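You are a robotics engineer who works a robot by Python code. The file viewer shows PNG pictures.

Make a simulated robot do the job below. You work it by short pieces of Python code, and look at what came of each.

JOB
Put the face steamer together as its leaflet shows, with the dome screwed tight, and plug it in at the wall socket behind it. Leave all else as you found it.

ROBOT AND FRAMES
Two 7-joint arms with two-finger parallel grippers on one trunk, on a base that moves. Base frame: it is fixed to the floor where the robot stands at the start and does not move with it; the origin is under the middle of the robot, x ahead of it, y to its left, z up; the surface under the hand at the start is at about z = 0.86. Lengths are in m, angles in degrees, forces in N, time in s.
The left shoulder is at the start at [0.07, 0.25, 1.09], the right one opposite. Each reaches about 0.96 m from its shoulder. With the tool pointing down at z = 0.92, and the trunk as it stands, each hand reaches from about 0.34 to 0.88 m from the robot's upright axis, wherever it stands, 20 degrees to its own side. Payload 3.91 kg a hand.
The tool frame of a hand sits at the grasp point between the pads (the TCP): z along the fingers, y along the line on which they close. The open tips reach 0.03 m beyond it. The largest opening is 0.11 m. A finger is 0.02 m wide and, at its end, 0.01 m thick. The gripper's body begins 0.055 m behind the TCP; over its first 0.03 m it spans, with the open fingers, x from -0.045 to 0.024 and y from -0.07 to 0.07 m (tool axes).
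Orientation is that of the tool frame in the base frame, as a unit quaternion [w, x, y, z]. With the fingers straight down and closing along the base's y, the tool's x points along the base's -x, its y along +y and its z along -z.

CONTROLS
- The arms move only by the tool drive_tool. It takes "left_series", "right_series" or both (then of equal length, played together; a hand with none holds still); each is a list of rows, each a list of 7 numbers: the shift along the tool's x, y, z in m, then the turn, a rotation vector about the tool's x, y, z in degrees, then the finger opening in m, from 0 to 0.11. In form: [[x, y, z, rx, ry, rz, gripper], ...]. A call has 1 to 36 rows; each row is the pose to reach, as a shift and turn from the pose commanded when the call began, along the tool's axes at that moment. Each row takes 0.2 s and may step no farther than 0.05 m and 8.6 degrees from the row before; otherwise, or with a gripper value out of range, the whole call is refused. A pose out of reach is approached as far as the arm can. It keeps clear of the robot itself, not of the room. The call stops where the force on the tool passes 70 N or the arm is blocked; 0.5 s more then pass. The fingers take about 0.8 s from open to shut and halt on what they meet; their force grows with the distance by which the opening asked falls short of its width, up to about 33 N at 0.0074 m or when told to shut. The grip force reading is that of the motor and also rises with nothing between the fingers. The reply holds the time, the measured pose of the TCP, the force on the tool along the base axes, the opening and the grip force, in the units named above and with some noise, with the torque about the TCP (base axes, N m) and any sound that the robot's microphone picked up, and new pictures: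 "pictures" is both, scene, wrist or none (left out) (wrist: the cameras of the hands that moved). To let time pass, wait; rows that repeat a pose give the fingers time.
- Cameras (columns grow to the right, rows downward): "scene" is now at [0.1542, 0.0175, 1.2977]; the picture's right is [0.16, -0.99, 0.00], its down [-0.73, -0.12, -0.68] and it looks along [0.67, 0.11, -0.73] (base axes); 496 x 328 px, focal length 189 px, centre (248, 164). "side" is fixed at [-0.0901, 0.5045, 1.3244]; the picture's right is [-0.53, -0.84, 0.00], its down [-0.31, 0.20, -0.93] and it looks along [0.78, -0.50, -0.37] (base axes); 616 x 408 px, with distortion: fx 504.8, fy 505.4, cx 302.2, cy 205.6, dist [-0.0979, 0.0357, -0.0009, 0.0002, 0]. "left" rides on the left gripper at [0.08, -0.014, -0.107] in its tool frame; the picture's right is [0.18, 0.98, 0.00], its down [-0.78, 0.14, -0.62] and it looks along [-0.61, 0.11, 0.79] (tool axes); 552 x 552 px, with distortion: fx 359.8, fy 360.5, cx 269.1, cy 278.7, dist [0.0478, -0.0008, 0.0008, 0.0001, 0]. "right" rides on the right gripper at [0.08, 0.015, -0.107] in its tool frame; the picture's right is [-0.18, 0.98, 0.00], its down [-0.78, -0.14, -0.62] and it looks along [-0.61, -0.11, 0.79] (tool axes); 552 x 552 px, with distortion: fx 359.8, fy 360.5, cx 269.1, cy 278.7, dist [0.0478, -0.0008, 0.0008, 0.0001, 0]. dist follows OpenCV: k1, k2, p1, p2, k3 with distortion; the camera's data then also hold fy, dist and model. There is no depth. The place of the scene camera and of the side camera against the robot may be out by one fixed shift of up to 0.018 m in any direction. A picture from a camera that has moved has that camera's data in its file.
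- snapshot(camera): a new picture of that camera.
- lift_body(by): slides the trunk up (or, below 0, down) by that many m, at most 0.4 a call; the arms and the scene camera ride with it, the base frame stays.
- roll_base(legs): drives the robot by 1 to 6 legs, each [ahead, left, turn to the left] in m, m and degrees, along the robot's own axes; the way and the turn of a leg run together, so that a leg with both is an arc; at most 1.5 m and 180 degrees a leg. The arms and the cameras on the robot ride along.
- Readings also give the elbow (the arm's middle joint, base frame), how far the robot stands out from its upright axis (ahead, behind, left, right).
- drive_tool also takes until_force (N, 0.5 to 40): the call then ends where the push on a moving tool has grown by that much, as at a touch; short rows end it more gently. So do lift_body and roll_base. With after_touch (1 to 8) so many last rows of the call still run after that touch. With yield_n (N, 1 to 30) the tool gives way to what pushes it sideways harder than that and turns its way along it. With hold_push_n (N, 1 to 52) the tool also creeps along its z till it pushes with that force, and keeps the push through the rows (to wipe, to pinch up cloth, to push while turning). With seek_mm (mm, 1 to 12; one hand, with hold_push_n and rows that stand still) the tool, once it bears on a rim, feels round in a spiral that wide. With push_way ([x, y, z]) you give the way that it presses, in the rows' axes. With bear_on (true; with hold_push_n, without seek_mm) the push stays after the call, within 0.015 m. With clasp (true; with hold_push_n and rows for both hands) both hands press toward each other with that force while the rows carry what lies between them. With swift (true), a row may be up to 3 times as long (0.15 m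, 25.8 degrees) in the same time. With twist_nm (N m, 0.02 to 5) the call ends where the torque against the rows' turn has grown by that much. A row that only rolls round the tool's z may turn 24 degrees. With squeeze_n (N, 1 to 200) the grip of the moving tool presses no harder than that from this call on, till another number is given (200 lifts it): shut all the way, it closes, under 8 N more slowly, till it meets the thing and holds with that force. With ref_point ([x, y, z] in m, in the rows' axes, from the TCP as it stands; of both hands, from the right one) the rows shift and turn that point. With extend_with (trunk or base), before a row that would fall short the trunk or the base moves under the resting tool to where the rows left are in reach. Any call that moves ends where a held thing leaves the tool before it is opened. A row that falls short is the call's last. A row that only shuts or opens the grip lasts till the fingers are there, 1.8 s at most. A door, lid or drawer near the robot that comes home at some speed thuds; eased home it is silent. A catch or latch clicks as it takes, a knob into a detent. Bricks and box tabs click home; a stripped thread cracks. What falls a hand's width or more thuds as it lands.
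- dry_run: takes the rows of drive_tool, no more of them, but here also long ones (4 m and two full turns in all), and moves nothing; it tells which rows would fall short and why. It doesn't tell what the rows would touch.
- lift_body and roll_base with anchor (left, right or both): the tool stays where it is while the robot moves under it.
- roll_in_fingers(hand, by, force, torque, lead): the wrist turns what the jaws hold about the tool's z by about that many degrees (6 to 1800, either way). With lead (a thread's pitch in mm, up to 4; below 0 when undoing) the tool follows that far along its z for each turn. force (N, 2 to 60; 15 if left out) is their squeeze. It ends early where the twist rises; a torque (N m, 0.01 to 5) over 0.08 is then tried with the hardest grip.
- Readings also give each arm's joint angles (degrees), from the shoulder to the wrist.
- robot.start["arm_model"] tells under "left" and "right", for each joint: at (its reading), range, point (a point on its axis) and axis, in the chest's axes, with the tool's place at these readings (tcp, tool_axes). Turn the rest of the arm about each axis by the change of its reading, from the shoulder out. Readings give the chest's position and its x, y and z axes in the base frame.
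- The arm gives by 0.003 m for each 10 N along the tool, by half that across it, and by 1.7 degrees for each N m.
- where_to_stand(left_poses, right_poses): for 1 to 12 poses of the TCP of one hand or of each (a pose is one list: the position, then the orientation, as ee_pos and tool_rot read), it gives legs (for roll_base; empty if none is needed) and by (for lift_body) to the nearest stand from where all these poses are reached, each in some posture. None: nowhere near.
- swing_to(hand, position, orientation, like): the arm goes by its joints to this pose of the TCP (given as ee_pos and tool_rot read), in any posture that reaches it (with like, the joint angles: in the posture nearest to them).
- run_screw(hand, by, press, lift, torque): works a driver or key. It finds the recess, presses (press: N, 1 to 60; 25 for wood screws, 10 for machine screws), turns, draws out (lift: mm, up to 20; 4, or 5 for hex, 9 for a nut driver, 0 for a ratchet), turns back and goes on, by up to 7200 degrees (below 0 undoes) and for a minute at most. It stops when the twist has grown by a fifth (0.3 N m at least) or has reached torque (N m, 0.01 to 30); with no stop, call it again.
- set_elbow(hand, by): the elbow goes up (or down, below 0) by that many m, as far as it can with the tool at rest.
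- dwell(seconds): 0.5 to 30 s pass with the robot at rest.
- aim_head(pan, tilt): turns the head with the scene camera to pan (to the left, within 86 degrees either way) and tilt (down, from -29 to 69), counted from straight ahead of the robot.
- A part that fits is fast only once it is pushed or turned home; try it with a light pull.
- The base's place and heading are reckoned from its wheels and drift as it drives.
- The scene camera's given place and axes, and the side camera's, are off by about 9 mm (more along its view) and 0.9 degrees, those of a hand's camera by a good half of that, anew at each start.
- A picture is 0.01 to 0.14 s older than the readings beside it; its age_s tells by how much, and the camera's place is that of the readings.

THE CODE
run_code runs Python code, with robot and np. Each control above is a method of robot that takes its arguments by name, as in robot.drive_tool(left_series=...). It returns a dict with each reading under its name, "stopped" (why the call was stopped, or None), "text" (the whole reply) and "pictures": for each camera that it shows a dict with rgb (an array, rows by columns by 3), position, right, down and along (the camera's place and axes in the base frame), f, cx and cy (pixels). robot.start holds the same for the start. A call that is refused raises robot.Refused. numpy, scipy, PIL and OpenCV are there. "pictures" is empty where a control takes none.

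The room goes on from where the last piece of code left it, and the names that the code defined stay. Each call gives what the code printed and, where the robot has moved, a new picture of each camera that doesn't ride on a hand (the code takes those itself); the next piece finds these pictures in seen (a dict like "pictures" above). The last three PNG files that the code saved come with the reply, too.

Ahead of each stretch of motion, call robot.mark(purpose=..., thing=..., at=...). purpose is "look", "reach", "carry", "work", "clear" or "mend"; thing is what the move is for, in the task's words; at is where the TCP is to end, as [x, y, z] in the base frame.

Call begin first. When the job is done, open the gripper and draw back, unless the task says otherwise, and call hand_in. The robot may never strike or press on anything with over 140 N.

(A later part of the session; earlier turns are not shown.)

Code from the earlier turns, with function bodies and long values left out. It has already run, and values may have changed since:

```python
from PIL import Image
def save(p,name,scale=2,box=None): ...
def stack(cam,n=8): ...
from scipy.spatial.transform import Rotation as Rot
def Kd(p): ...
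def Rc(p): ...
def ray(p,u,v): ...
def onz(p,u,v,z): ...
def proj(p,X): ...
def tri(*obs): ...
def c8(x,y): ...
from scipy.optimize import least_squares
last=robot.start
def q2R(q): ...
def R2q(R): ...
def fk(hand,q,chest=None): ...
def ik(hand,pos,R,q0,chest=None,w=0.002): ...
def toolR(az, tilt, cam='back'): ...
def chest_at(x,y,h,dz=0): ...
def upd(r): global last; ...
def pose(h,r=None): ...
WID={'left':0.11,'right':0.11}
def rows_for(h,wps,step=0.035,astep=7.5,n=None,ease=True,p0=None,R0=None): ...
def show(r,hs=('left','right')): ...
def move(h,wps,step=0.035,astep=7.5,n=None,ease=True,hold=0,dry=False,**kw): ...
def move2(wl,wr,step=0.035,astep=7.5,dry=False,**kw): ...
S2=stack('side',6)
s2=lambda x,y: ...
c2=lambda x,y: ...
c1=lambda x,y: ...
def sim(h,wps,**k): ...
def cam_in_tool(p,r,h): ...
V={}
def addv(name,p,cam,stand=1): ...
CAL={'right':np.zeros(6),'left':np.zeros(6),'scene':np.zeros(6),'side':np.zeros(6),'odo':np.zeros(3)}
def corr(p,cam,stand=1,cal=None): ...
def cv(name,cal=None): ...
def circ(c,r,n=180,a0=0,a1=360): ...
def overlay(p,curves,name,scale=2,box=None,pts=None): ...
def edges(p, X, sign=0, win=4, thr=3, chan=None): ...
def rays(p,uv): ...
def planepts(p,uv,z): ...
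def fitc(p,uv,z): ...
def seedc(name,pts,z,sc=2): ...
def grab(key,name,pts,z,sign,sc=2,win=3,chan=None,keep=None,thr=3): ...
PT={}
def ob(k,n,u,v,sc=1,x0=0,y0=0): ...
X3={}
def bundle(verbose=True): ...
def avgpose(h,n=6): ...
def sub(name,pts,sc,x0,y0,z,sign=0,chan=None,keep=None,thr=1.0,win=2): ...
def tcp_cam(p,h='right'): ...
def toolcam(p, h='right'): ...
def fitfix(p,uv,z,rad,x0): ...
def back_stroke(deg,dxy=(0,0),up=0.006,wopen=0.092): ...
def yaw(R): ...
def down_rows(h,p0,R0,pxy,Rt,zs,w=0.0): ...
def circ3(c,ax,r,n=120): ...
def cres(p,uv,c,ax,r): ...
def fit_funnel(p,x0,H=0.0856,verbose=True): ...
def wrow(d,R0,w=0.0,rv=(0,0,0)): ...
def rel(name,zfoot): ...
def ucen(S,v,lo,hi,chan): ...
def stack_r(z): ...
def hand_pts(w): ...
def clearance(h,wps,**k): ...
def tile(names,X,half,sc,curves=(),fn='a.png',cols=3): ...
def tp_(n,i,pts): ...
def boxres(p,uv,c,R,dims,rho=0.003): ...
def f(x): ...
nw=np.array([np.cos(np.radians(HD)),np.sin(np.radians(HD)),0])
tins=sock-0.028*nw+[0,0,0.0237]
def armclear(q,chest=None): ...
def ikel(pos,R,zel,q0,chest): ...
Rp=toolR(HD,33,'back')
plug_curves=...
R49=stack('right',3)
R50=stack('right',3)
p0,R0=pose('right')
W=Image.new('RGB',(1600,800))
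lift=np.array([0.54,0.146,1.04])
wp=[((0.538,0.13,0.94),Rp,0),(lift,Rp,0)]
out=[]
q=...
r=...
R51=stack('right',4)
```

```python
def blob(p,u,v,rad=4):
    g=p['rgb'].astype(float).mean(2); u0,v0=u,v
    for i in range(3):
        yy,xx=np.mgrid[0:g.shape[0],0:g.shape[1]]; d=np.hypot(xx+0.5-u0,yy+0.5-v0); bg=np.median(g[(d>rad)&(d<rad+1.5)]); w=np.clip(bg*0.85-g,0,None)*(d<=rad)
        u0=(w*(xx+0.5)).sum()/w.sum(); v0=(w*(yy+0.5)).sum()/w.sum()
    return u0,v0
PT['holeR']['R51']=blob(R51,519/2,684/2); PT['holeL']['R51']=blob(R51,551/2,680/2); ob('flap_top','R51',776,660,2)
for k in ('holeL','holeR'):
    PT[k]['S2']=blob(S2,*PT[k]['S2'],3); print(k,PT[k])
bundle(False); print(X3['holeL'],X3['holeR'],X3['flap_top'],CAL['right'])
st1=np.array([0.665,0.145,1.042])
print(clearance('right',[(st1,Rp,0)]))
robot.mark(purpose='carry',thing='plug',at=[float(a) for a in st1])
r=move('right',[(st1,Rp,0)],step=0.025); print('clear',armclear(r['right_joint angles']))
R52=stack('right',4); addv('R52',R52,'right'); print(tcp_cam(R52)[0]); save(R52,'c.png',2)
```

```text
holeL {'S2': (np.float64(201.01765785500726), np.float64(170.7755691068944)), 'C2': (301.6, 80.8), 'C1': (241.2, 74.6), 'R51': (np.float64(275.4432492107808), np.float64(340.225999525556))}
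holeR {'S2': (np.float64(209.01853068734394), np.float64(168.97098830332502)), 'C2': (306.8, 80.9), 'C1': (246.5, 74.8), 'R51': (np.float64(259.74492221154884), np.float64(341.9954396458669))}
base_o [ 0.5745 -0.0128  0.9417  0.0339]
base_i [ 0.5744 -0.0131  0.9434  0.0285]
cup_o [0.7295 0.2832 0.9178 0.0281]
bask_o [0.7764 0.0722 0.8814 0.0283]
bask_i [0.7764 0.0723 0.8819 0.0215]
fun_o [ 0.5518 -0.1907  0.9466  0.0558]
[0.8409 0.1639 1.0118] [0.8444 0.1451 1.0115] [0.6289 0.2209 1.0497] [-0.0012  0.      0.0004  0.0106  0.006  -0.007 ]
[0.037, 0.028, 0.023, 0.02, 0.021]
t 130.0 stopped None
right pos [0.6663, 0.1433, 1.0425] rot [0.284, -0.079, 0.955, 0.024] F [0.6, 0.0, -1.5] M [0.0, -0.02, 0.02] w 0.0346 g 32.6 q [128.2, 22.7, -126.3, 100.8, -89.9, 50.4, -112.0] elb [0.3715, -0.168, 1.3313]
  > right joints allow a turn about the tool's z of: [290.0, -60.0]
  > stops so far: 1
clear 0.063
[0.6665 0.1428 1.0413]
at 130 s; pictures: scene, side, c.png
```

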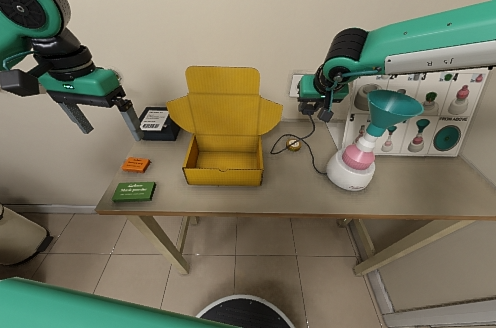

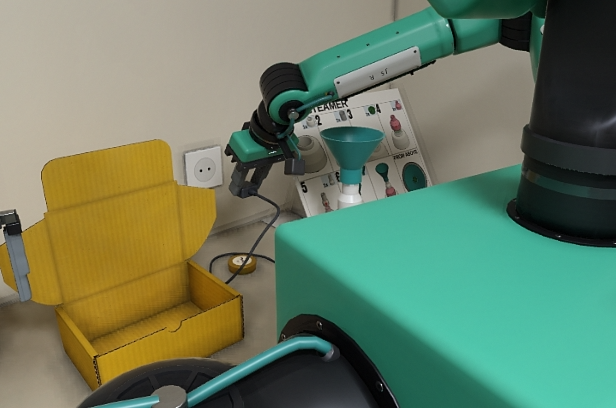

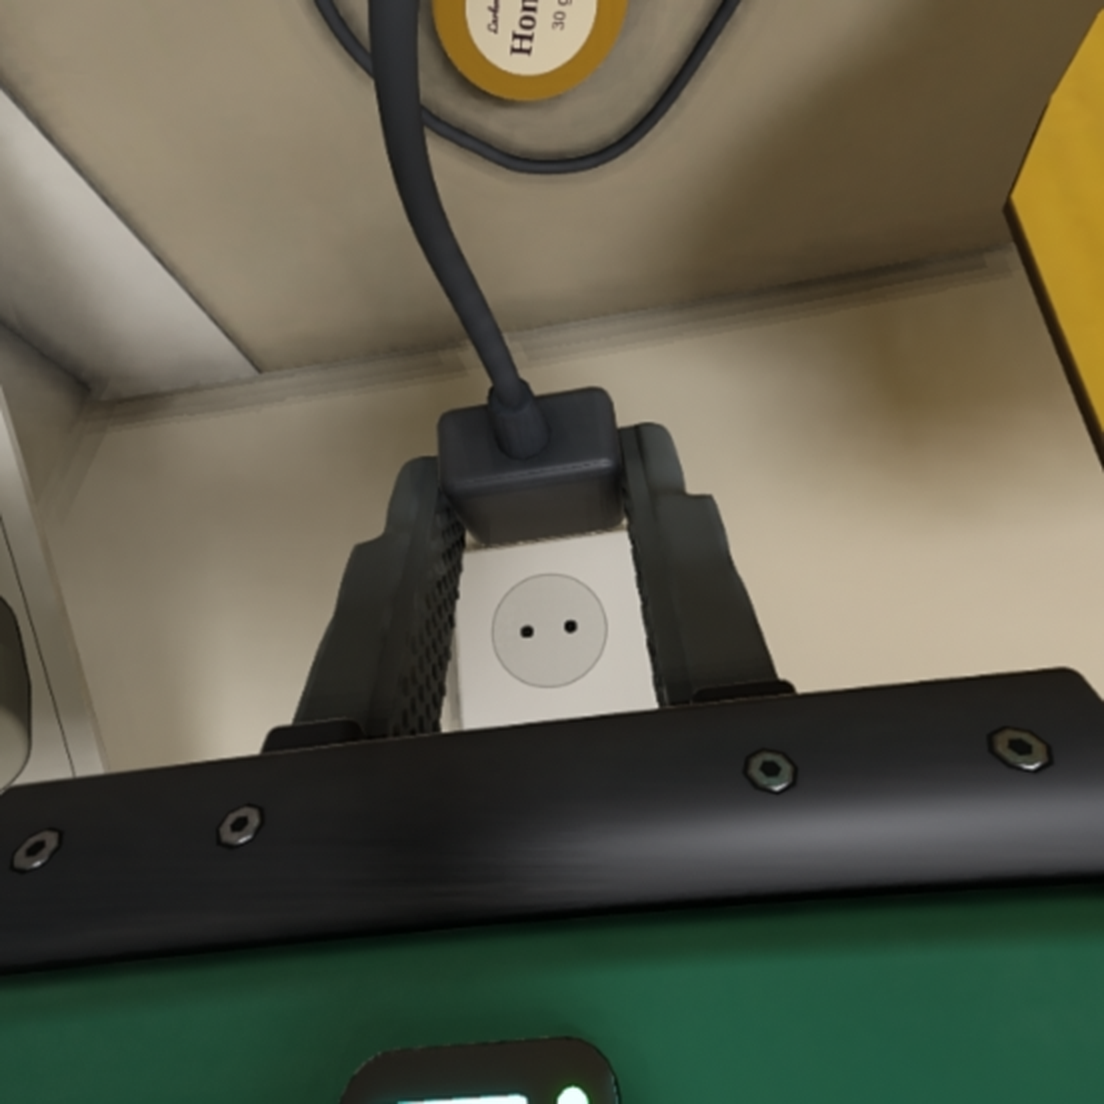

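```python
pr=stack('right',8); ps=stack('side',8); pc=stack('scene',8)
save(pr,'a_right.png',2); save(ps,'a_side.png',2); save(pc,'a_scene.png',2)
show(last,('right',))
print(list(V.keys()))
```

```text
t 130.0 stopped None
right pos [0.6663, 0.1433, 1.0425] rot [0.284, -0.079, 0.955, 0.024] F [0.6, 0.0, -1.5] M [0.0, -0.02, 0.02] w 0.0346 g 32.6 q [128.2, 22.7, -126.3, 100.8, -89.9, 50.4, -112.0] elb [0.3715, -0.168, 1.3313]
  > right joints allow a turn about the tool's z of: [290.0, -60.0]
  > stops so far: 1
['C', 'C1', 'C2', 'S', 'S2', 'L', 'Rr', 'R1', 'R2', 'R3', 'RT', 'R4', 'R5', 'R6', 'R7', 'R9', 'R10', 'R11', 'R12', 'R14', 'R15', 'C15', 'R16', 'R17', 'R18', 'L2', 'LT', 'R25', 'R26', 'R27', 'R28', 'R30', 'R31', 'R32', 'R33', 'R34', 'S34', 'R35', 'R36', 'R37', 'R38', 'R39', 'R40', 'R41', 'R42', 'R43', 'R44', 'R45', 'R46', 'R8', 'R22', 'R24', 'R47', 'R48', 'R49', 'R50', 'R51', 'R52']
at 130 s; pictures: a_right.png, a_side.png, a_scene.png
```

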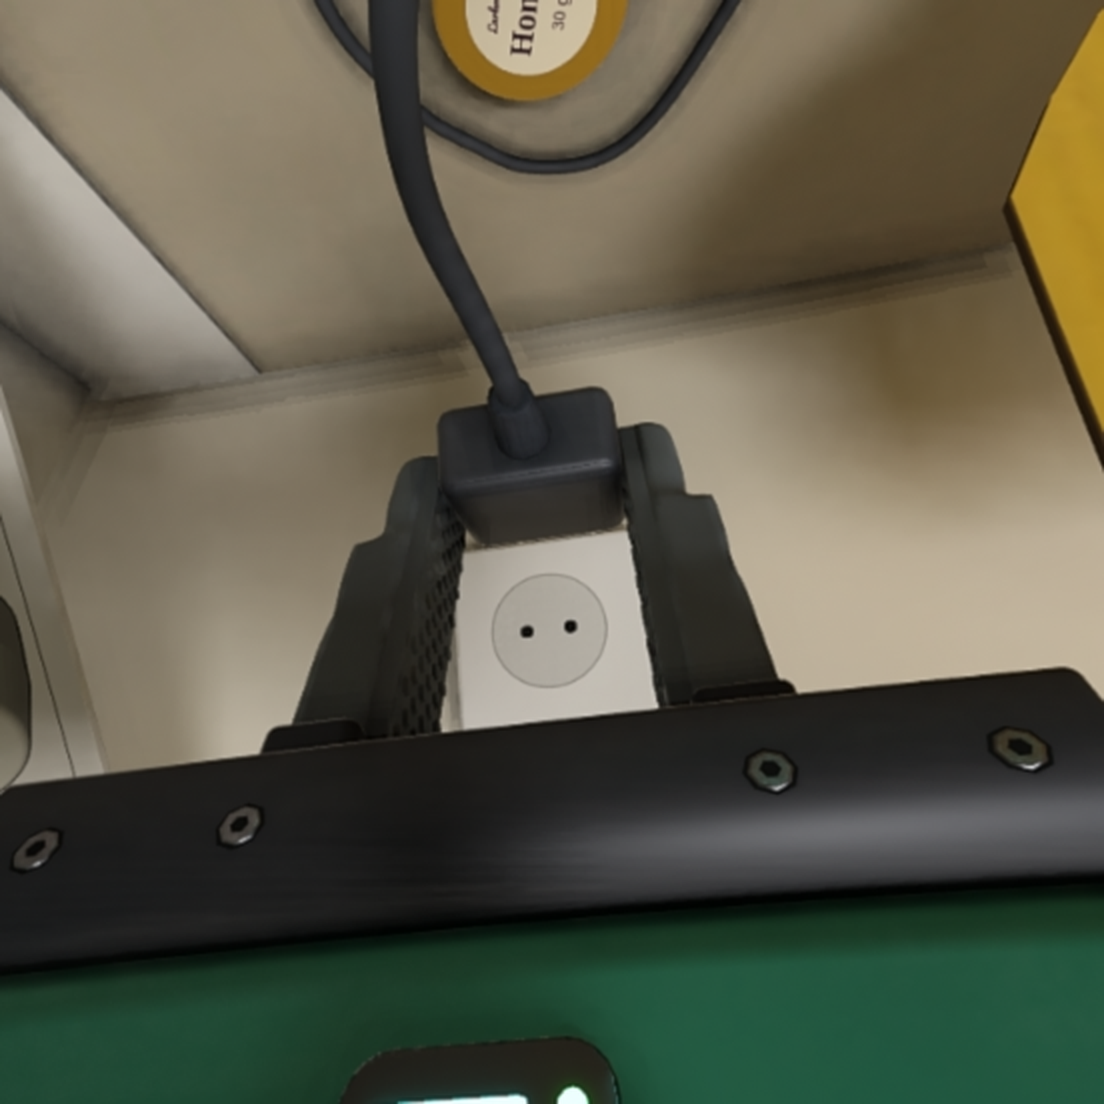

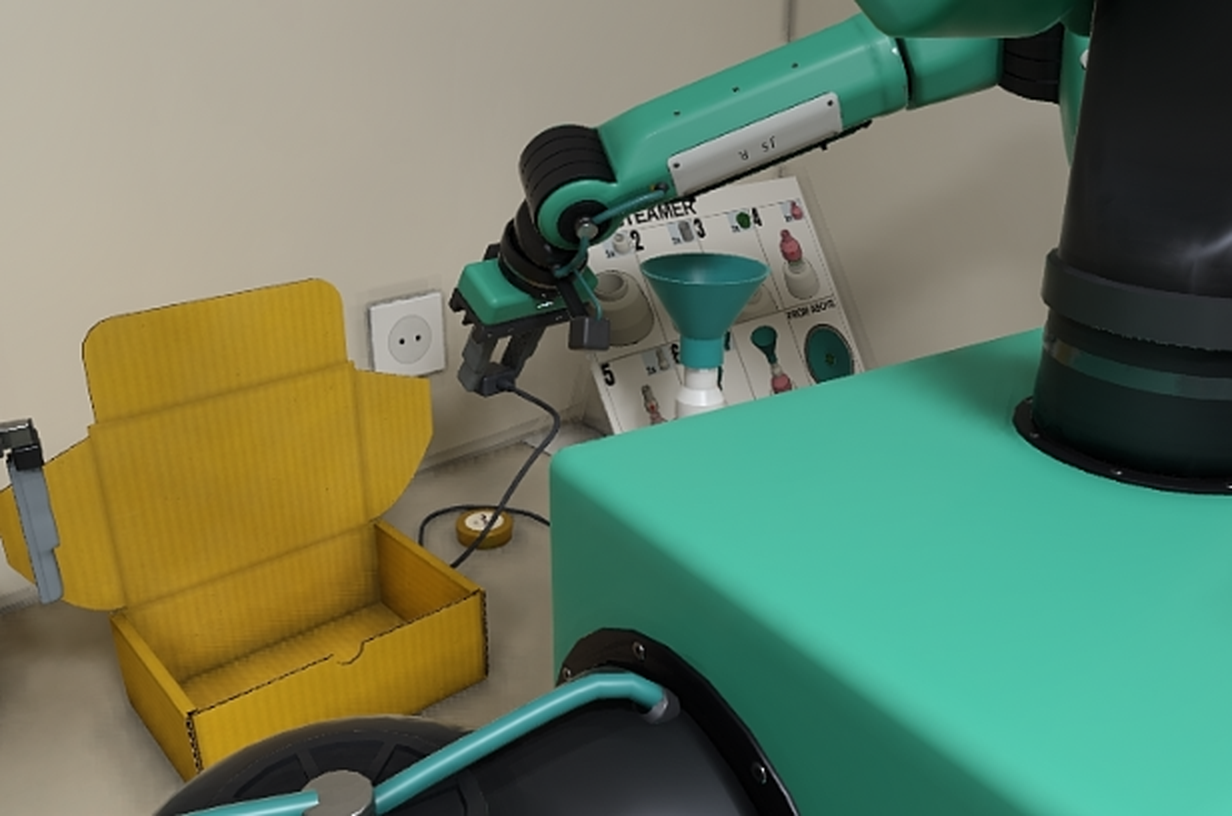

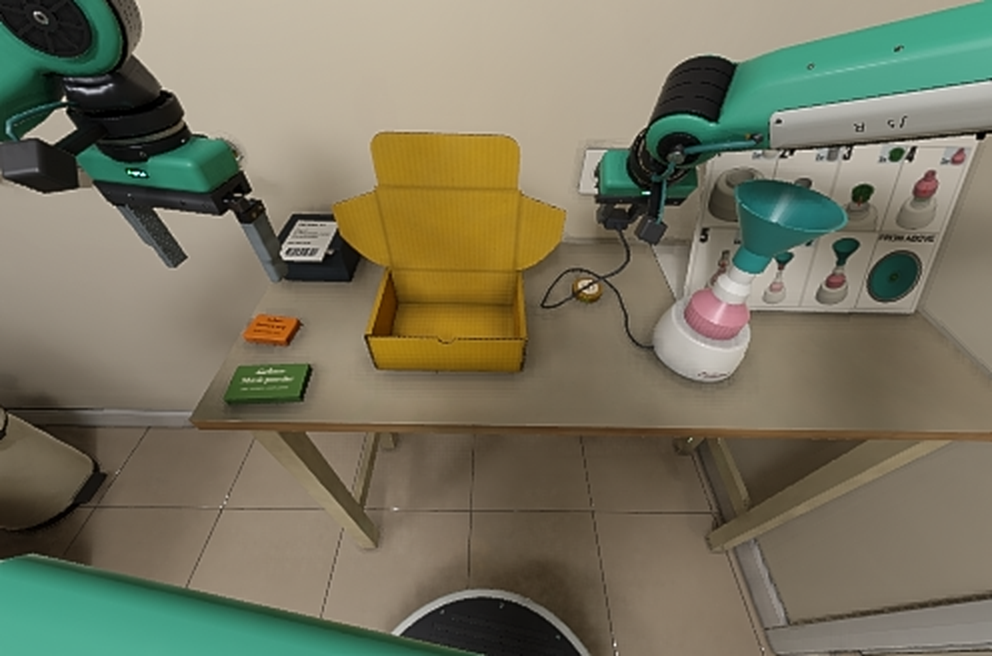

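```python
addv('R52',pr,'right')
PT['holeR']['R52']=blob(pr,527/2,631/2,4); PT['holeL']['R52']=blob(pr,570/2,626/2,4)
addv('S52',ps,'side')
PT['holeL']['S52']=blob(ps,402/2,341.5/2,3); PT['holeR']['S52']=blob(ps,418/2,338/2,3)
print(PT['holeL'],PT['holeR'])
print(X3['holeL'],X3['holeR'])
for k in ('holeL','holeR'):
    print(k,proj(cv('R52'),X3[k]),PT[k]['R52'])
print(V['S2']['stand'],V['S']['stand'])
del PT['holeL']['S52'],PT['holeR']['S52']
bundle(False)
print(X3['holeL'],X3['holeR'],np.linalg.norm(X3['holeL']-X3['holeR']))
for k in ('holeL','holeR'):
    for n in PT[k]: print(k,n,(proj(cv(n),X3[k])[0]-PT[k][n]).round(2))
print(tcp_cam(pr))
print(CAL)
```

```text
{'S2': (np.float64(201.01765785500726), np.float64(170.7755691068944)), 'C2': (301.6, 80.8), 'C1': (241.2, 74.6), 'R51': (np.float64(275.4432492107808), np.float64(340.225999525556)), 'R52': (np.float64(285.30450242213306), np.float64(313.26438445938174)), 'S52': (np.float64(201.0215226939971), np.float64(170.7773060029283))} {'S2': (np.float64(209.01853068734394), np.float64(168.97098830332502)), 'C2': (306.8, 80.9), 'C1': (246.5, 74.8), 'R51': (np.float64(259.74492221154884), np.float64(341.9954396458669)), 'R52': (np.float64(263.56964967624106), np.float64(315.93142463693096)), 'S52': (np.float64(209.02411842980706), np.float64(168.9824517631404))}
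[0.8409 0.1639 1.0118] [0.8444 0.1451 1.0115]
holeL [[285.8437 314.3055]] (np.float64(285.30450242213306), np.float64(313.26438445938174))
holeR [[263.9667 316.9003]] (np.float64(263.56964967624106), np.float64(315.93142463693096))
2 2
base_o [ 0.5745 -0.0128  0.9417  0.0339]
base_i [ 0.5744 -0.0131  0.9434  0.0285]
cup_o [0.7295 0.2831 0.9179 0.028 ]
bask_o [0.7764 0.0722 0.8814 0.0283]
bask_i [0.7764 0.0723 0.8819 0.0215]
fun_o [ 0.5518 -0.1907  0.9466  0.0559]
[0.8412 0.1637 1.0111] [0.8446 0.1449 1.0109] 0.019057793398523797
holeL S2 [ 0.06 -0.21]
holeL C2 [-0.11  0.08]
holeL C1 [0.03 0.09]
holeL R51 [-0.21 -0.72]
holeL R52 [0.19 0.37]
holeR S2 [ 0.02 -0.29]
holeR C2 [-0.02  0.16]
holeR C1 [-0.09  0.06]
holeR R51 [-0.2  -0.72]
holeR R52 [0.14 0.32]
(array([0.6665, 0.1428, 1.0413]), array([[-0.827 , -0.1644,  0.5377],
       [-0.1373,  0.9864,  0.0905],
       [-0.5452,  0.001 , -0.8383]]))
{'right': array([-0.0012,  0.0001,  0.0004,  0.011 ,  0.0058, -0.007 ]), 'left': array([ 0.0034,  0.003 ,  0.0033, -0.0039,  0.0052, -0.0006]), 'scene': array([-0.0054, -0.0034, -0.0134, -0.0126,  0.0114, -0.0259]), 'side': array([-0.0019, -0.0092, -0.0051, -0.0103, -0.0023, -0.005 ]), 'odo': array([-0.0002,  0.0031,  0.0004])}
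at 130 s; pictures: none, as the robot has not moved
```

```python
pt,Rt=tcp_cam(pr)
print(pt,pose('right'))
Rz=Rot.from_euler('z',9.5,degrees=True).as_matrix()
d0=np.array([0.5495,0.1251,0.8703])-np.array([0.5372,0.1229,0.8946])
c=pt+d0
overlay(cv('R52'),plug_curves(c,Rz),'o1.png',6,(190,170,350,300))
save(pr,'o2.png',6,(190,170,350,300))
save(ps,'o3.png',8,(175,135,285,215))
```

```text
[0.6665 0.1428 1.0413] (array([0.6663, 0.1433, 1.0425]), array([[-0.8261, -0.1646,  0.5389],
       [-0.1373,  0.9864,  0.0908],
       [-0.5465,  0.001 , -0.8375]]))
at 130 s; pictures: o1.png, o2.png, o3.png
```

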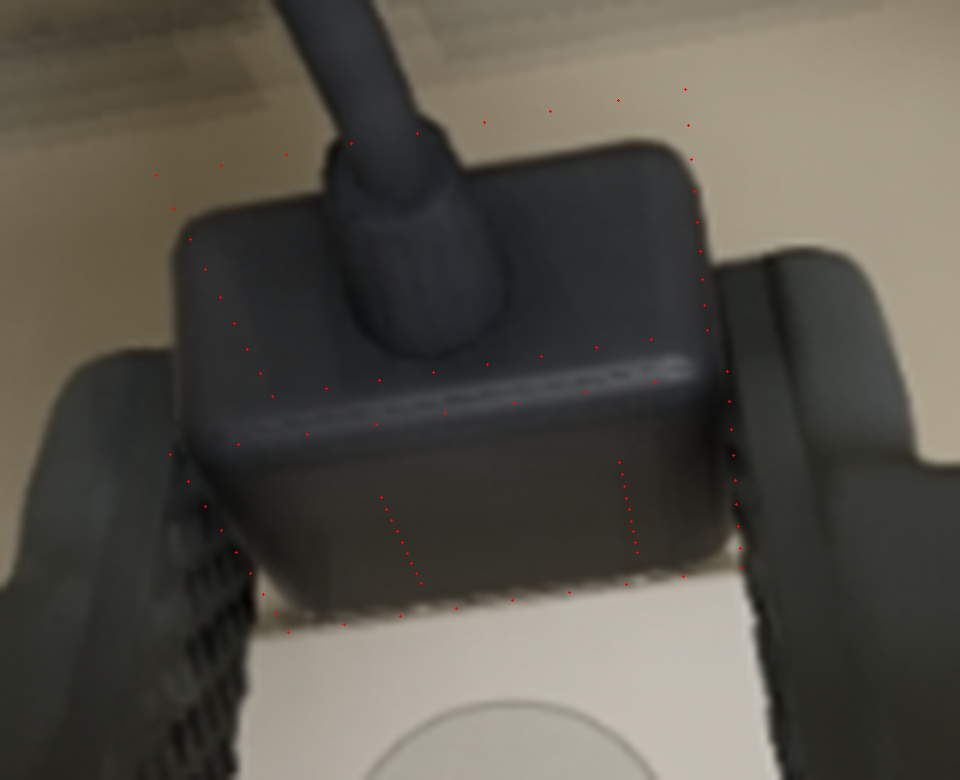

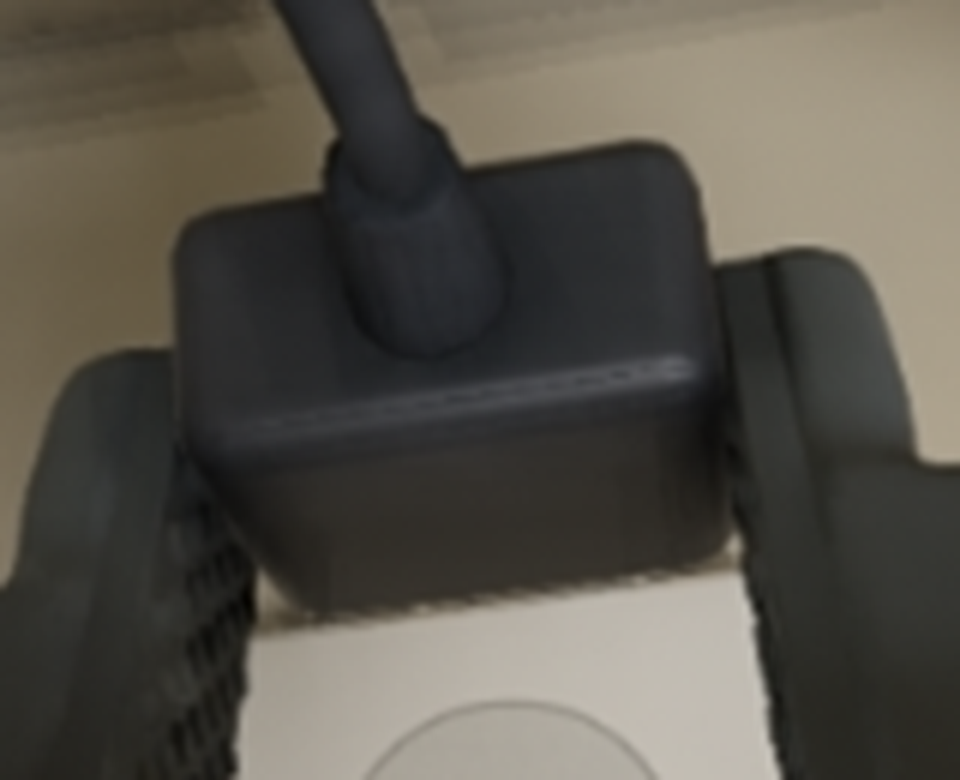

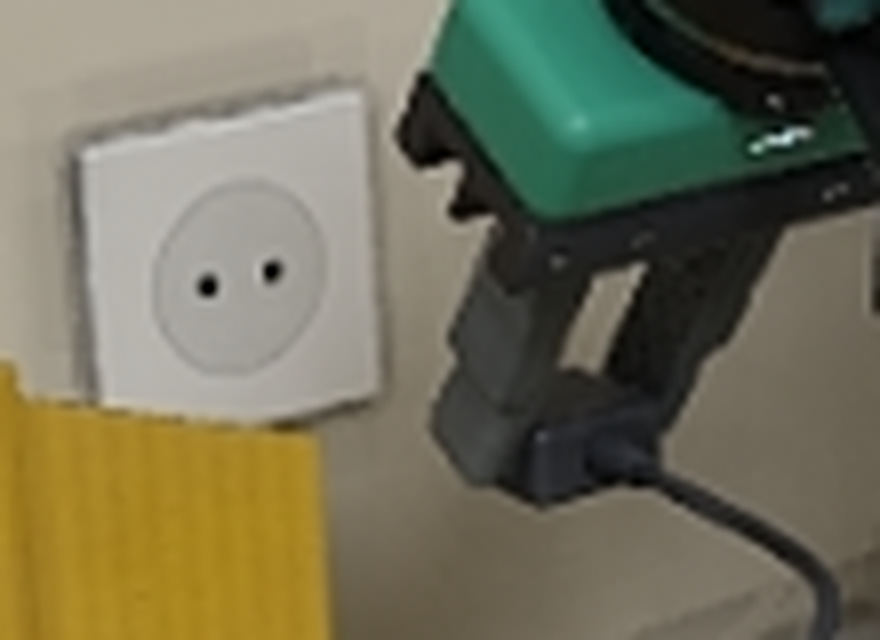

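```python
from scipy.ndimage import map_coordinates
def edgepts(p,segs,n=6,half=3.0):
    g=p['rgb'].astype(float).mean(2); out=[]
    for a,b in segs:
        a=np.array(a,float);b=np.array(b,float); t=(b-a)/np.linalg.norm(b-a); nn=np.array([-t[1],t[0]])
        for s in np.linspace(0,1,n):
            c=a+s*(b-a); k=np.linspace(-half,half,61); P=c+k[:,None]*nn
            v=map_coordinates(g,[P[:,1]-0.5,P[:,0]-0.5],order=1); m=(v[:8].mean()+v[-8:].mean())/2
            i=np.where((v[:-1]-m)*(v[1:]-m)<=0)[0]
            if len(i)==0: continue
            i=i[np.argmin(np.abs(i-30))]; out.append(P[i]+(P[i+1]-P[i])*(m-v[i])/(v[i+1]-v[i]+1e-9))
    return np.array(out)
T=lambda u,v:(190+u/6,170+v/6)
segs=[(T(215,212),T(305,196)),(T(490,165),T(630,143)),(T(173,270),T(173,330)),(T(697,185),T(708,245)),(T(330,610),T(680,565)),(T(180,235),T(195,220)),(T(665,145),T(685,160)),(T(270,575),T(295,605)),(T(728,540),T(710,558))]
ep=np.vstack([edgepts(pr,segs[:4],5),edgepts(pr,segs[4:5],8,1.5),edgepts(pr,segs[5:7],2),edgepts(pr,segs[7:],2,1.5)])
v52=cv('R52')
def fit(dims,rho,sp=2.0,free=False):
    def f(x):
        R=Rz@Rot.from_rotvec(x[3:6]).as_matrix()
        return np.r_[boxres(v52,ep,pt+Rz@x[:3],R,dims,rho)/0.5,np.degrees(x[3:6])/sp]
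    s=least_squares(f,np.r_[Rz.T@d0,0,0,0],loss='soft_l1',x_scale=[.001]*3+[.02]*3,diff_step=None)
    x=s.x; R=Rz@Rot.from_rotvec(x[3:6]).as_matrix()
    tip=Rz@x[:3]+R@[dims[0]/2+0.019,0,0]
    print(dims,rho,'c',x[:3].round(4),'rot',np.degrees(x[3:6]).round(1),'tip',(Rz.T@tip).round(4),'cost',round(s.cost,1))
    return x
for dims in ([0.0335,0.0353,0.0204],[0.034,0.036,0.02],[0.034,0.035,0.019],[0.032,0.036,0.02]):
    for rho in (0.003,0.004):
        x=fit(dims,rho,1.0)
overlay(v52,[],'o1.png',6,(190,170,350,300),pts=ep)
for n in ('R49','R50'):
    save(V[n]['p'],n+'.png',6,(190,170,350,300))
```

```text
[0.0335, 0.0353, 0.0204] 0.003 c [ 0.0135  0.0001 -0.0238] rot [0.1 4.2 0.1] tip [ 0.0491  0.0002 -0.0264] cost 9.8
[0.0335, 0.0353, 0.0204] 0.004 c [ 0.0119  0.0002 -0.0231] rot [0.3 3.  0.3] tip [ 0.0476  0.0004 -0.025 ] cost 4.3
[0.034, 0.036, 0.02] 0.003 c [ 0.016  -0.0002 -0.0251] rot [0.1 2.1 0.1] tip [ 0.052  -0.0001 -0.0265] cost 8.4
[0.034, 0.036, 0.02] 0.004 c [ 0.0145 -0.0001 -0.0244] rot [0.3 0.9 0.3] tip [ 0.0505  0.0001 -0.025 ] cost 2.6
[0.034, 0.035, 0.019] 0.003 c [ 0.0124  0.0002 -0.0233] rot [ 0.   1.8 -0.2] tip [ 0.0484  0.0001 -0.0244] cost 7.0
[0.034, 0.035, 0.019] 0.004 c [ 0.0108  0.0003 -0.0225] rot [0.2 0.5 0.2] tip [ 0.0468  0.0004 -0.0228] cost 2.4
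[0.032, 0.036, 0.02] 0.003 c [ 0.0148 -0.0001 -0.0246] rot [0.3 0.3 0.6] tip [ 0.0498  0.0003 -0.0249] cost 8.9
[0.032, 0.036, 0.02] 0.004 c [ 0.0131  0.     -0.0239] rot [ 0.6 -1.   0.9] tip [ 0.0481  0.0006 -0.0233] cost 4.0
at 130 s; pictures: o1.png, R49.png, R50.png
```

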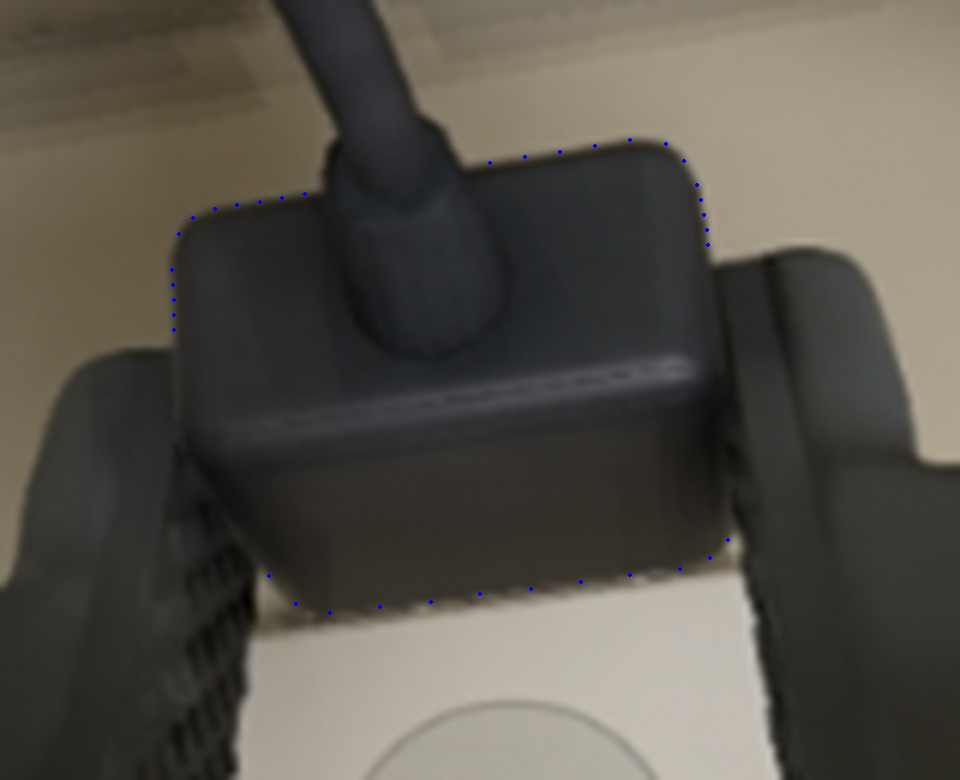

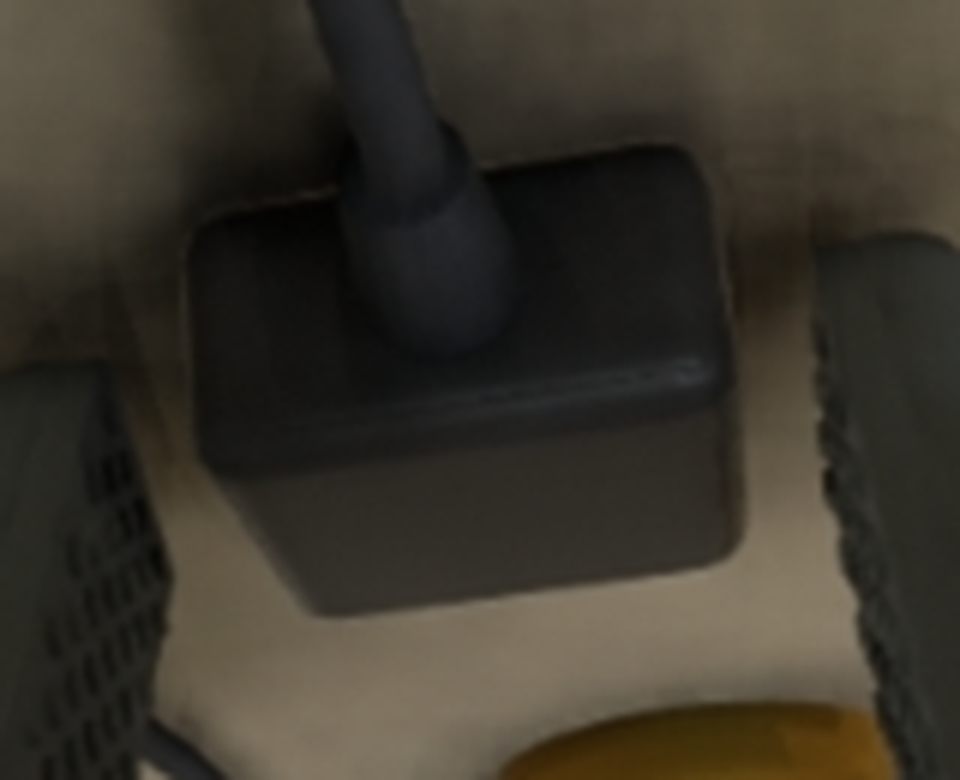

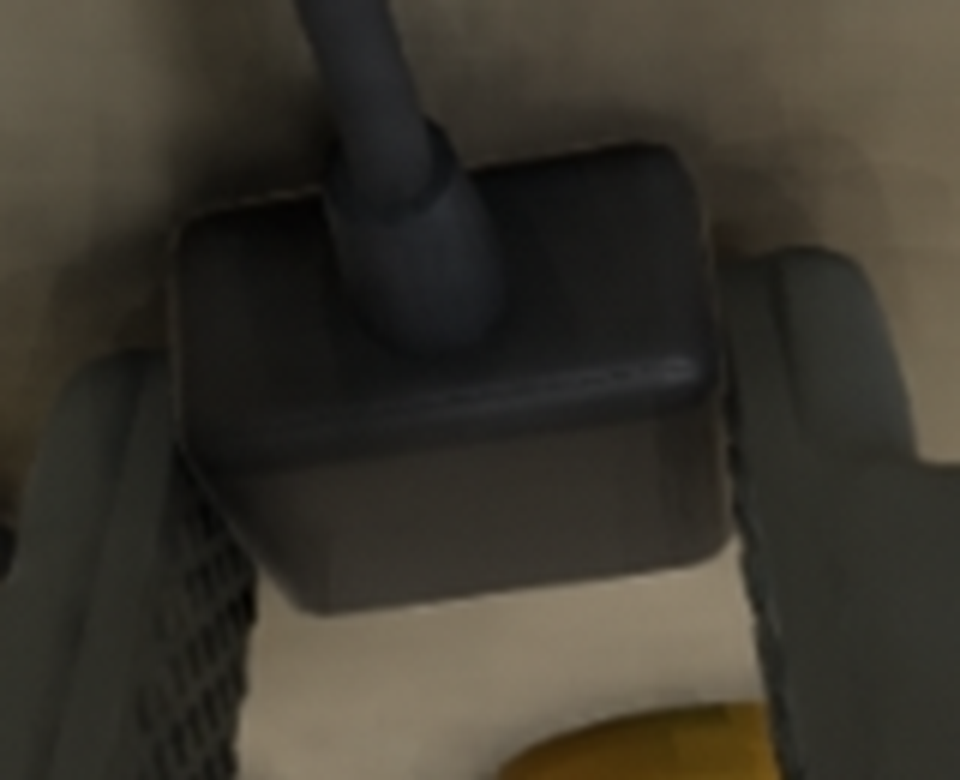

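```python
sock=(X3['holeL']+X3['holeR'])/2
print(sock,nw)
pre=sock-0.069*nw+[0,0,0.0238]
q=last['right_joint angles']
for d in (0,0.02,0.04):
    q,e,ea=ik('right',pre+d*nw,Rp,q); print(d,q.round(0),e,ea,armclear(q),fk('right',q)[2][3].round(3))
r=move('right',[(pre,Rp,0.0),(pre+0.04*nw,Rp,0.0)],dry=True)
robot.mark(purpose='carry',thing='plug',at=[float(v) for v in pre])
r=move('right',[(pre,Rp,0.0)],step=0.025)
print(armclear(r['right_joint angles']))
pr=stack('right',8); ps=stack('side',8); pc=stack('scene',4)
save(pr,'a_right.png',2); save(ps,'a_side.png',6,(160,120,320,300)); save(pc,'a_scene.png',4,(240,40,420,220))
```

```text
[0.8429 0.1543 1.011 ] [0.9869 0.1616 0.    ]
0 [ 118.   17. -123.   77.  -83.   51. -130.] 4.551856360606175e-06 0.001894778538165982 0.052 [ 0.418 -0.128  1.279]
0.02 [ 116.   15. -122.   72.  -82.   52. -133.] 1.0469464428591798e-06 0.00041478956629210407 0.053 [ 0.426 -0.116  1.269]
0.04 [ 114.   13. -121.   66.  -80.   52. -137.] 1.2029723515526896e-06 0.00045159557925279883 0.052 [ 0.434 -0.103  1.258]
5 every row is in reach
t 131.4 stopped None
right pos [0.7748, 0.1433, 1.0333] rot [0.284, -0.076, 0.956, 0.023] F [0.1, 0.2, -0.2] M [0.02, -0.02, -0.01] w 0.0346 g 32.9 q [118.9, 17.1, -123.9, 78.1, -83.2, 50.6, -128.5] elb [0.4145, -0.128, 1.2855]
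  > right joints allow a turn about the tool's z of: [310.0, -40.0]
  > stops so far: 1
0.054
at 131 s; pictures: scene, side, a_right.png, a_side.png, a_scene.png
```

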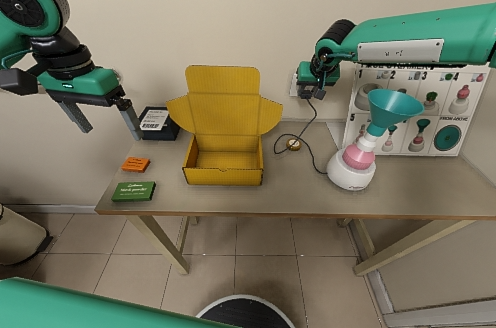

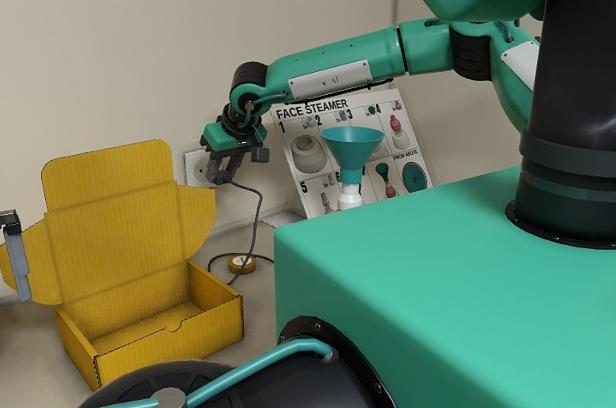

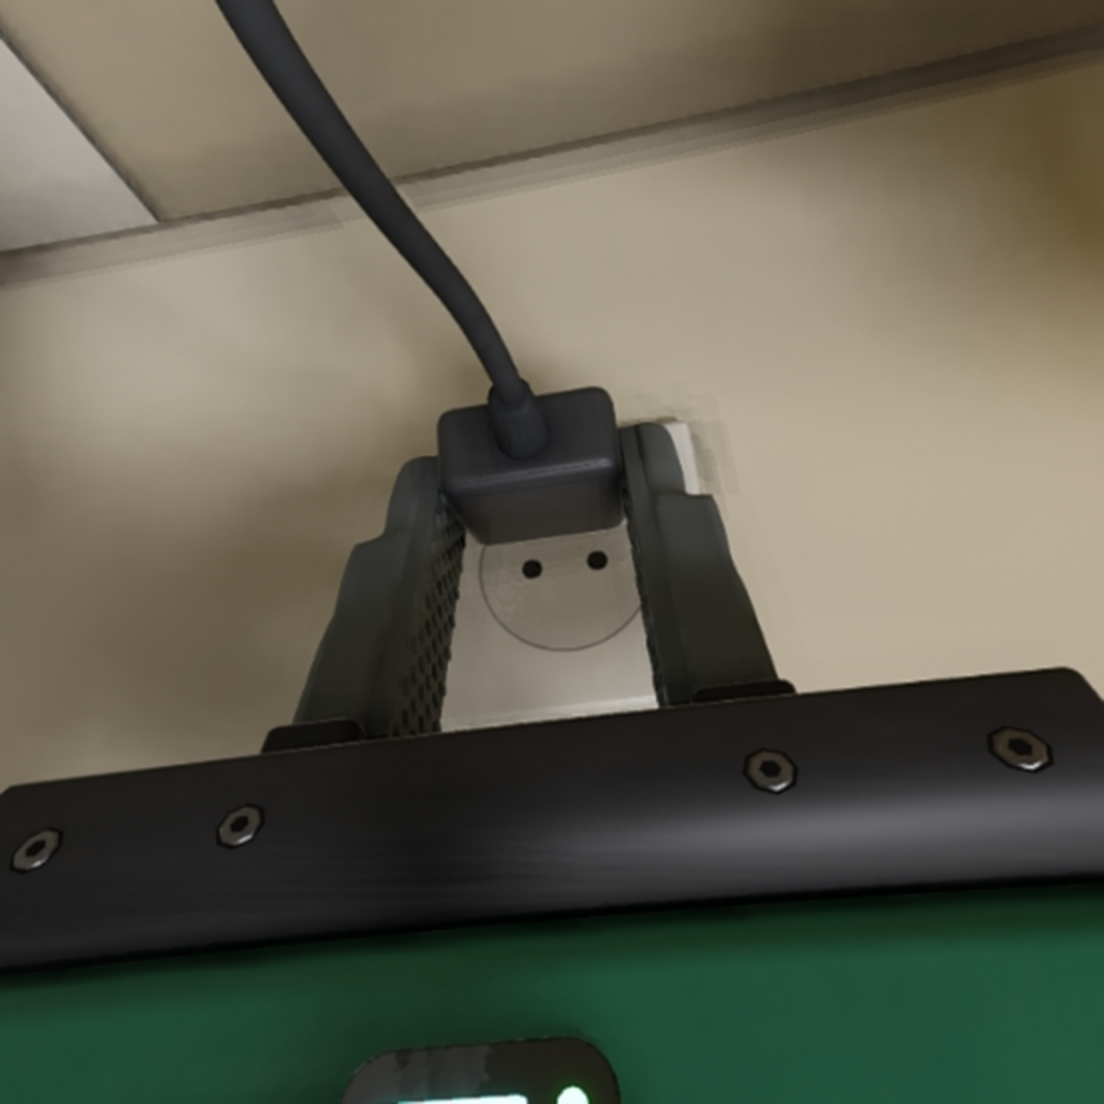

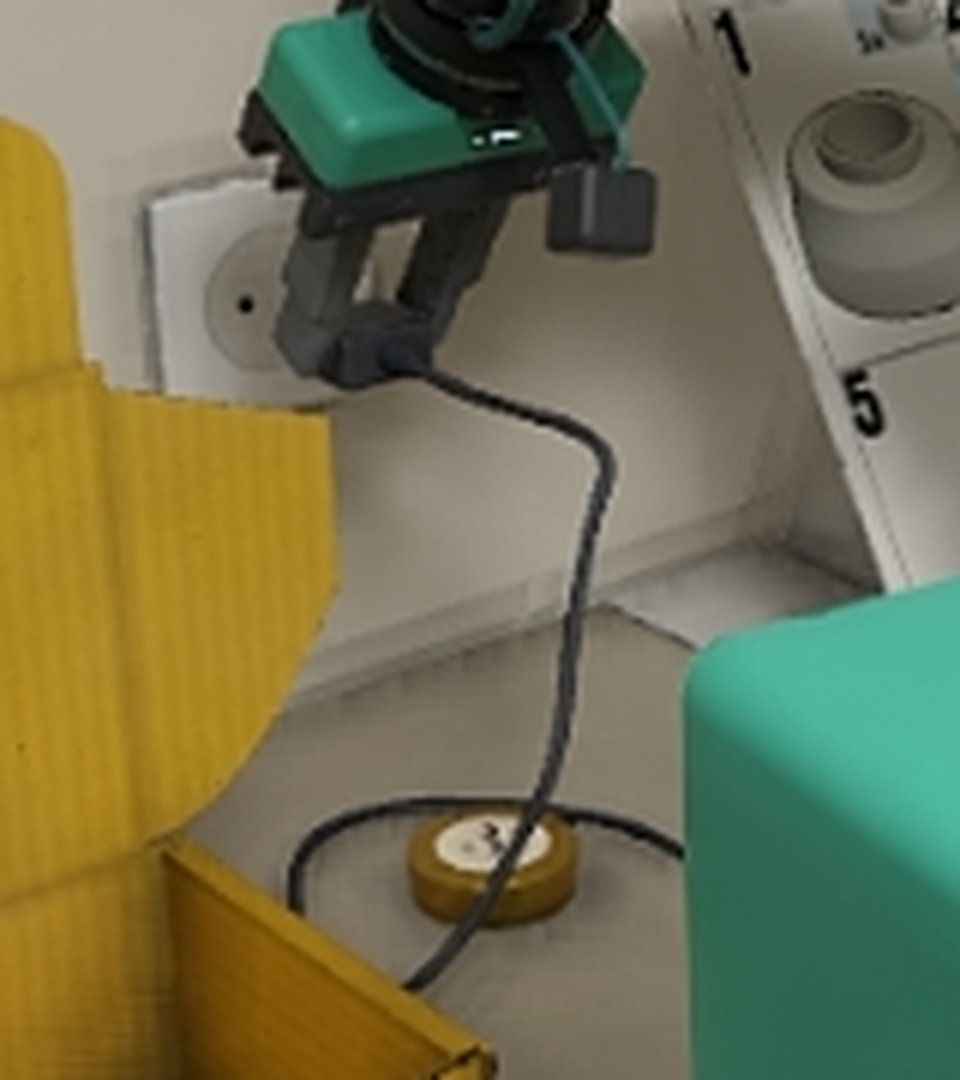

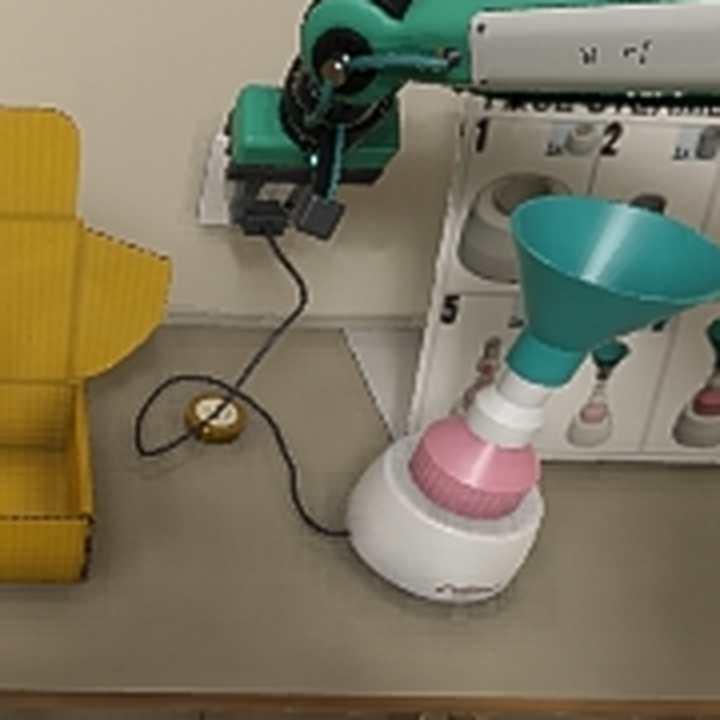

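```python
addv('R53',pr,'right')
PT['holeR']['R53']=blob(pr,532/2,569/2,6.5); PT['holeL']['R53']=blob(pr,597/2,560/2,6.5)
for k in ('holeL','holeR'):
    print(k,proj(cv('R53'),X3[k]),PT[k]['R53'])
bundle(False)
print(X3['holeL'],X3['holeR'],np.linalg.norm(X3['holeL']-X3['holeR']))
for k in ('holeL','holeR'):
    for n in PT[k]: print(k,n,(proj(cv(n),X3[k])[0]-PT[k][n]).round(2))
pt,Rt=tcp_cam(pr); print(pt,Rt,pose('right'))
v=cv('R53'); Rw=Rot.from_euler('z',9.3,degrees=True).as_matrix()
sock=(X3['holeL']+X3['holeR'])/2
H=[]
for k in ('holeL','holeR'):
    o,d=ray(v,*PT[k]['R53']); t=((sock-o)@nw)/(d@nw); H.append(o+t*d); print(k,(Rw.T@(H[-1]-pt)).round(4))
print('mid',(Rw.T@((H[0]+H[1])/2-pt)).round(4),'sep',np.linalg.norm(H[0]-H[1]))
ep2=np.vstack([edgepts(pr,segs[:4],5),edgepts(pr,segs[4:5],8,1.5)]); 
print((ep2-ep[:len(ep2)]).round(1).T)
```

```text
holeL [[299.1401 280.1928]] (np.float64(298.6586728645827), np.float64(280.23607799784224))
holeR [[266.382 284.518]] (np.float64(266.1374003687129), np.float64(284.5356650881005))
base_o [ 0.5745 -0.0128  0.9418  0.0339]
base_i [ 0.5744 -0.0132  0.9435  0.0285]
cup_o [0.7295 0.2831 0.9179 0.028 ]
bask_o [0.7764 0.0722 0.8814 0.0283]
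bask_i [0.7764 0.0723 0.8819 0.0215]
fun_o [ 0.5517 -0.1907  0.9466  0.0559]
[0.8416 0.1635 1.011 ] [0.8448 0.1448 1.0109] 0.01897670702360636
holeL S2 [ 0.04 -0.21]
holeL C2 [-0.1   0.07]
holeL C1 [0.07 0.08]
holeL R51 [-0.31 -0.74]
holeL R52 [0.02 0.36]
holeL R53 [0.16 0.  ]
holeR S2 [ 0.02 -0.29]
holeR C2 [-0.02  0.16]
holeR C1 [-0.08  0.06]
holeR R51 [-0.24 -0.73]
holeR R52 [0.06 0.32]
holeR R53 [ 0.08 -0.  ]
[0.7738 0.1434 1.0329] [[-0.828  -0.1568  0.5384]
 [-0.1318  0.9876  0.0849]
 [-0.545  -0.0006 -0.8384]] (array([0.7748, 0.1433, 1.0333]), array([[-0.8273, -0.1582,  0.539 ],
       [-0.1321,  0.9874,  0.0871],
       [-0.546 ,  0.0008, -0.8378]]))
holeL [ 0.0702  0.0088 -0.022 ]
holeR [ 0.0702 -0.0101 -0.022 ]
mid [ 0.0702 -0.0006 -0.022 ] sep 0.0189201561904438
[[-0.  -0.  -0.  -0.  -0.   0.   0.  -0.  -0.   0.  -0.1 -0.2 -0.2 -0.1
  -0.1 -0.  -0.  -0.1 -0.  -0.1  0.   0.  -0.  -0.  -0.  -0.  -0.  -0. ]
 [-0.  -0.  -0.1 -0.  -0.1  0.   0.  -0.  -0.   0.   0.   0.   0.   0.
   0.   0.   0.   0.   0.   0.   0.2  0.1 -0.1 -0.  -0.2 -0.1 -0.  -0.1]]
at 131 s; pictures: none, as the robot has not moved
```

```python
p0,R0=pose('right'); pstart=pt.copy()
rows=[wrow(Rw@np.array([d,-0.0008*min(1,d/0.012),0.0018*min(1,d/0.012)]),R0,0.0) for d in (0.006,0.012,0.016,0.019,0.022,0.025,0.028,0.031,0.034,0.037,0.040,0.043,0.045)]
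robot.mark(purpose='work',thing='plug',at=[float(v) for v in pt+Rw@np.array([0.041,-0.0008,0.0018])])
r=upd(robot.drive_tool(right_series=rows,until_force=12)); show(r,('right',))
pr=stack('right',6); ps=stack('side',6)
print('moved',(Rw.T@(tcp_cam(pr)[0]-pstart)).round(4),(Rw.T@(pose('right')[0]-p0)).round(4),'F',(Rw.T@np.array(r['right_ft_force'])).round(1),armclear(r['right_joint angles']))
save(pr,'a_right.png',4,(150,150,400,380)); save(ps,'a_side.png',8,(170,125,270,205))
```

```text
t 134.5 stopped stopped in row 13 (right hand): the force on the tool changed by as much as was asked; the commanded pose now lies on the row's line, as far along as the tool got
right pos [0.8103, 0.1498, 1.0353] rot [0.281, -0.075, 0.956, 0.02] F [-2.5, -0.4, 0.9] M [0.02, 0.0, -0.03] w 0.0346 g 32.6 q [115.0, 13.9, -121.6, 68.1, -80.6, 52.6, -135.3] elb [0.43, -0.1098, 1.2613]
  > right joints allow a turn about the tool's z of: [310.0, -30.0]
  > stops so far: 1
  > stopped in row 13 (right hand): the force on the tool changed by as much as was asked; the commanded pose now lies on the row's line, as far along as the tool got
moved [ 0.0366 -0.0007  0.002 ] [0.0361 0.0007 0.002 ] F [-2.5  0.   0.9] 0.056
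at 135 s; pictures: scene, side, a_right.png, a_side.png
```

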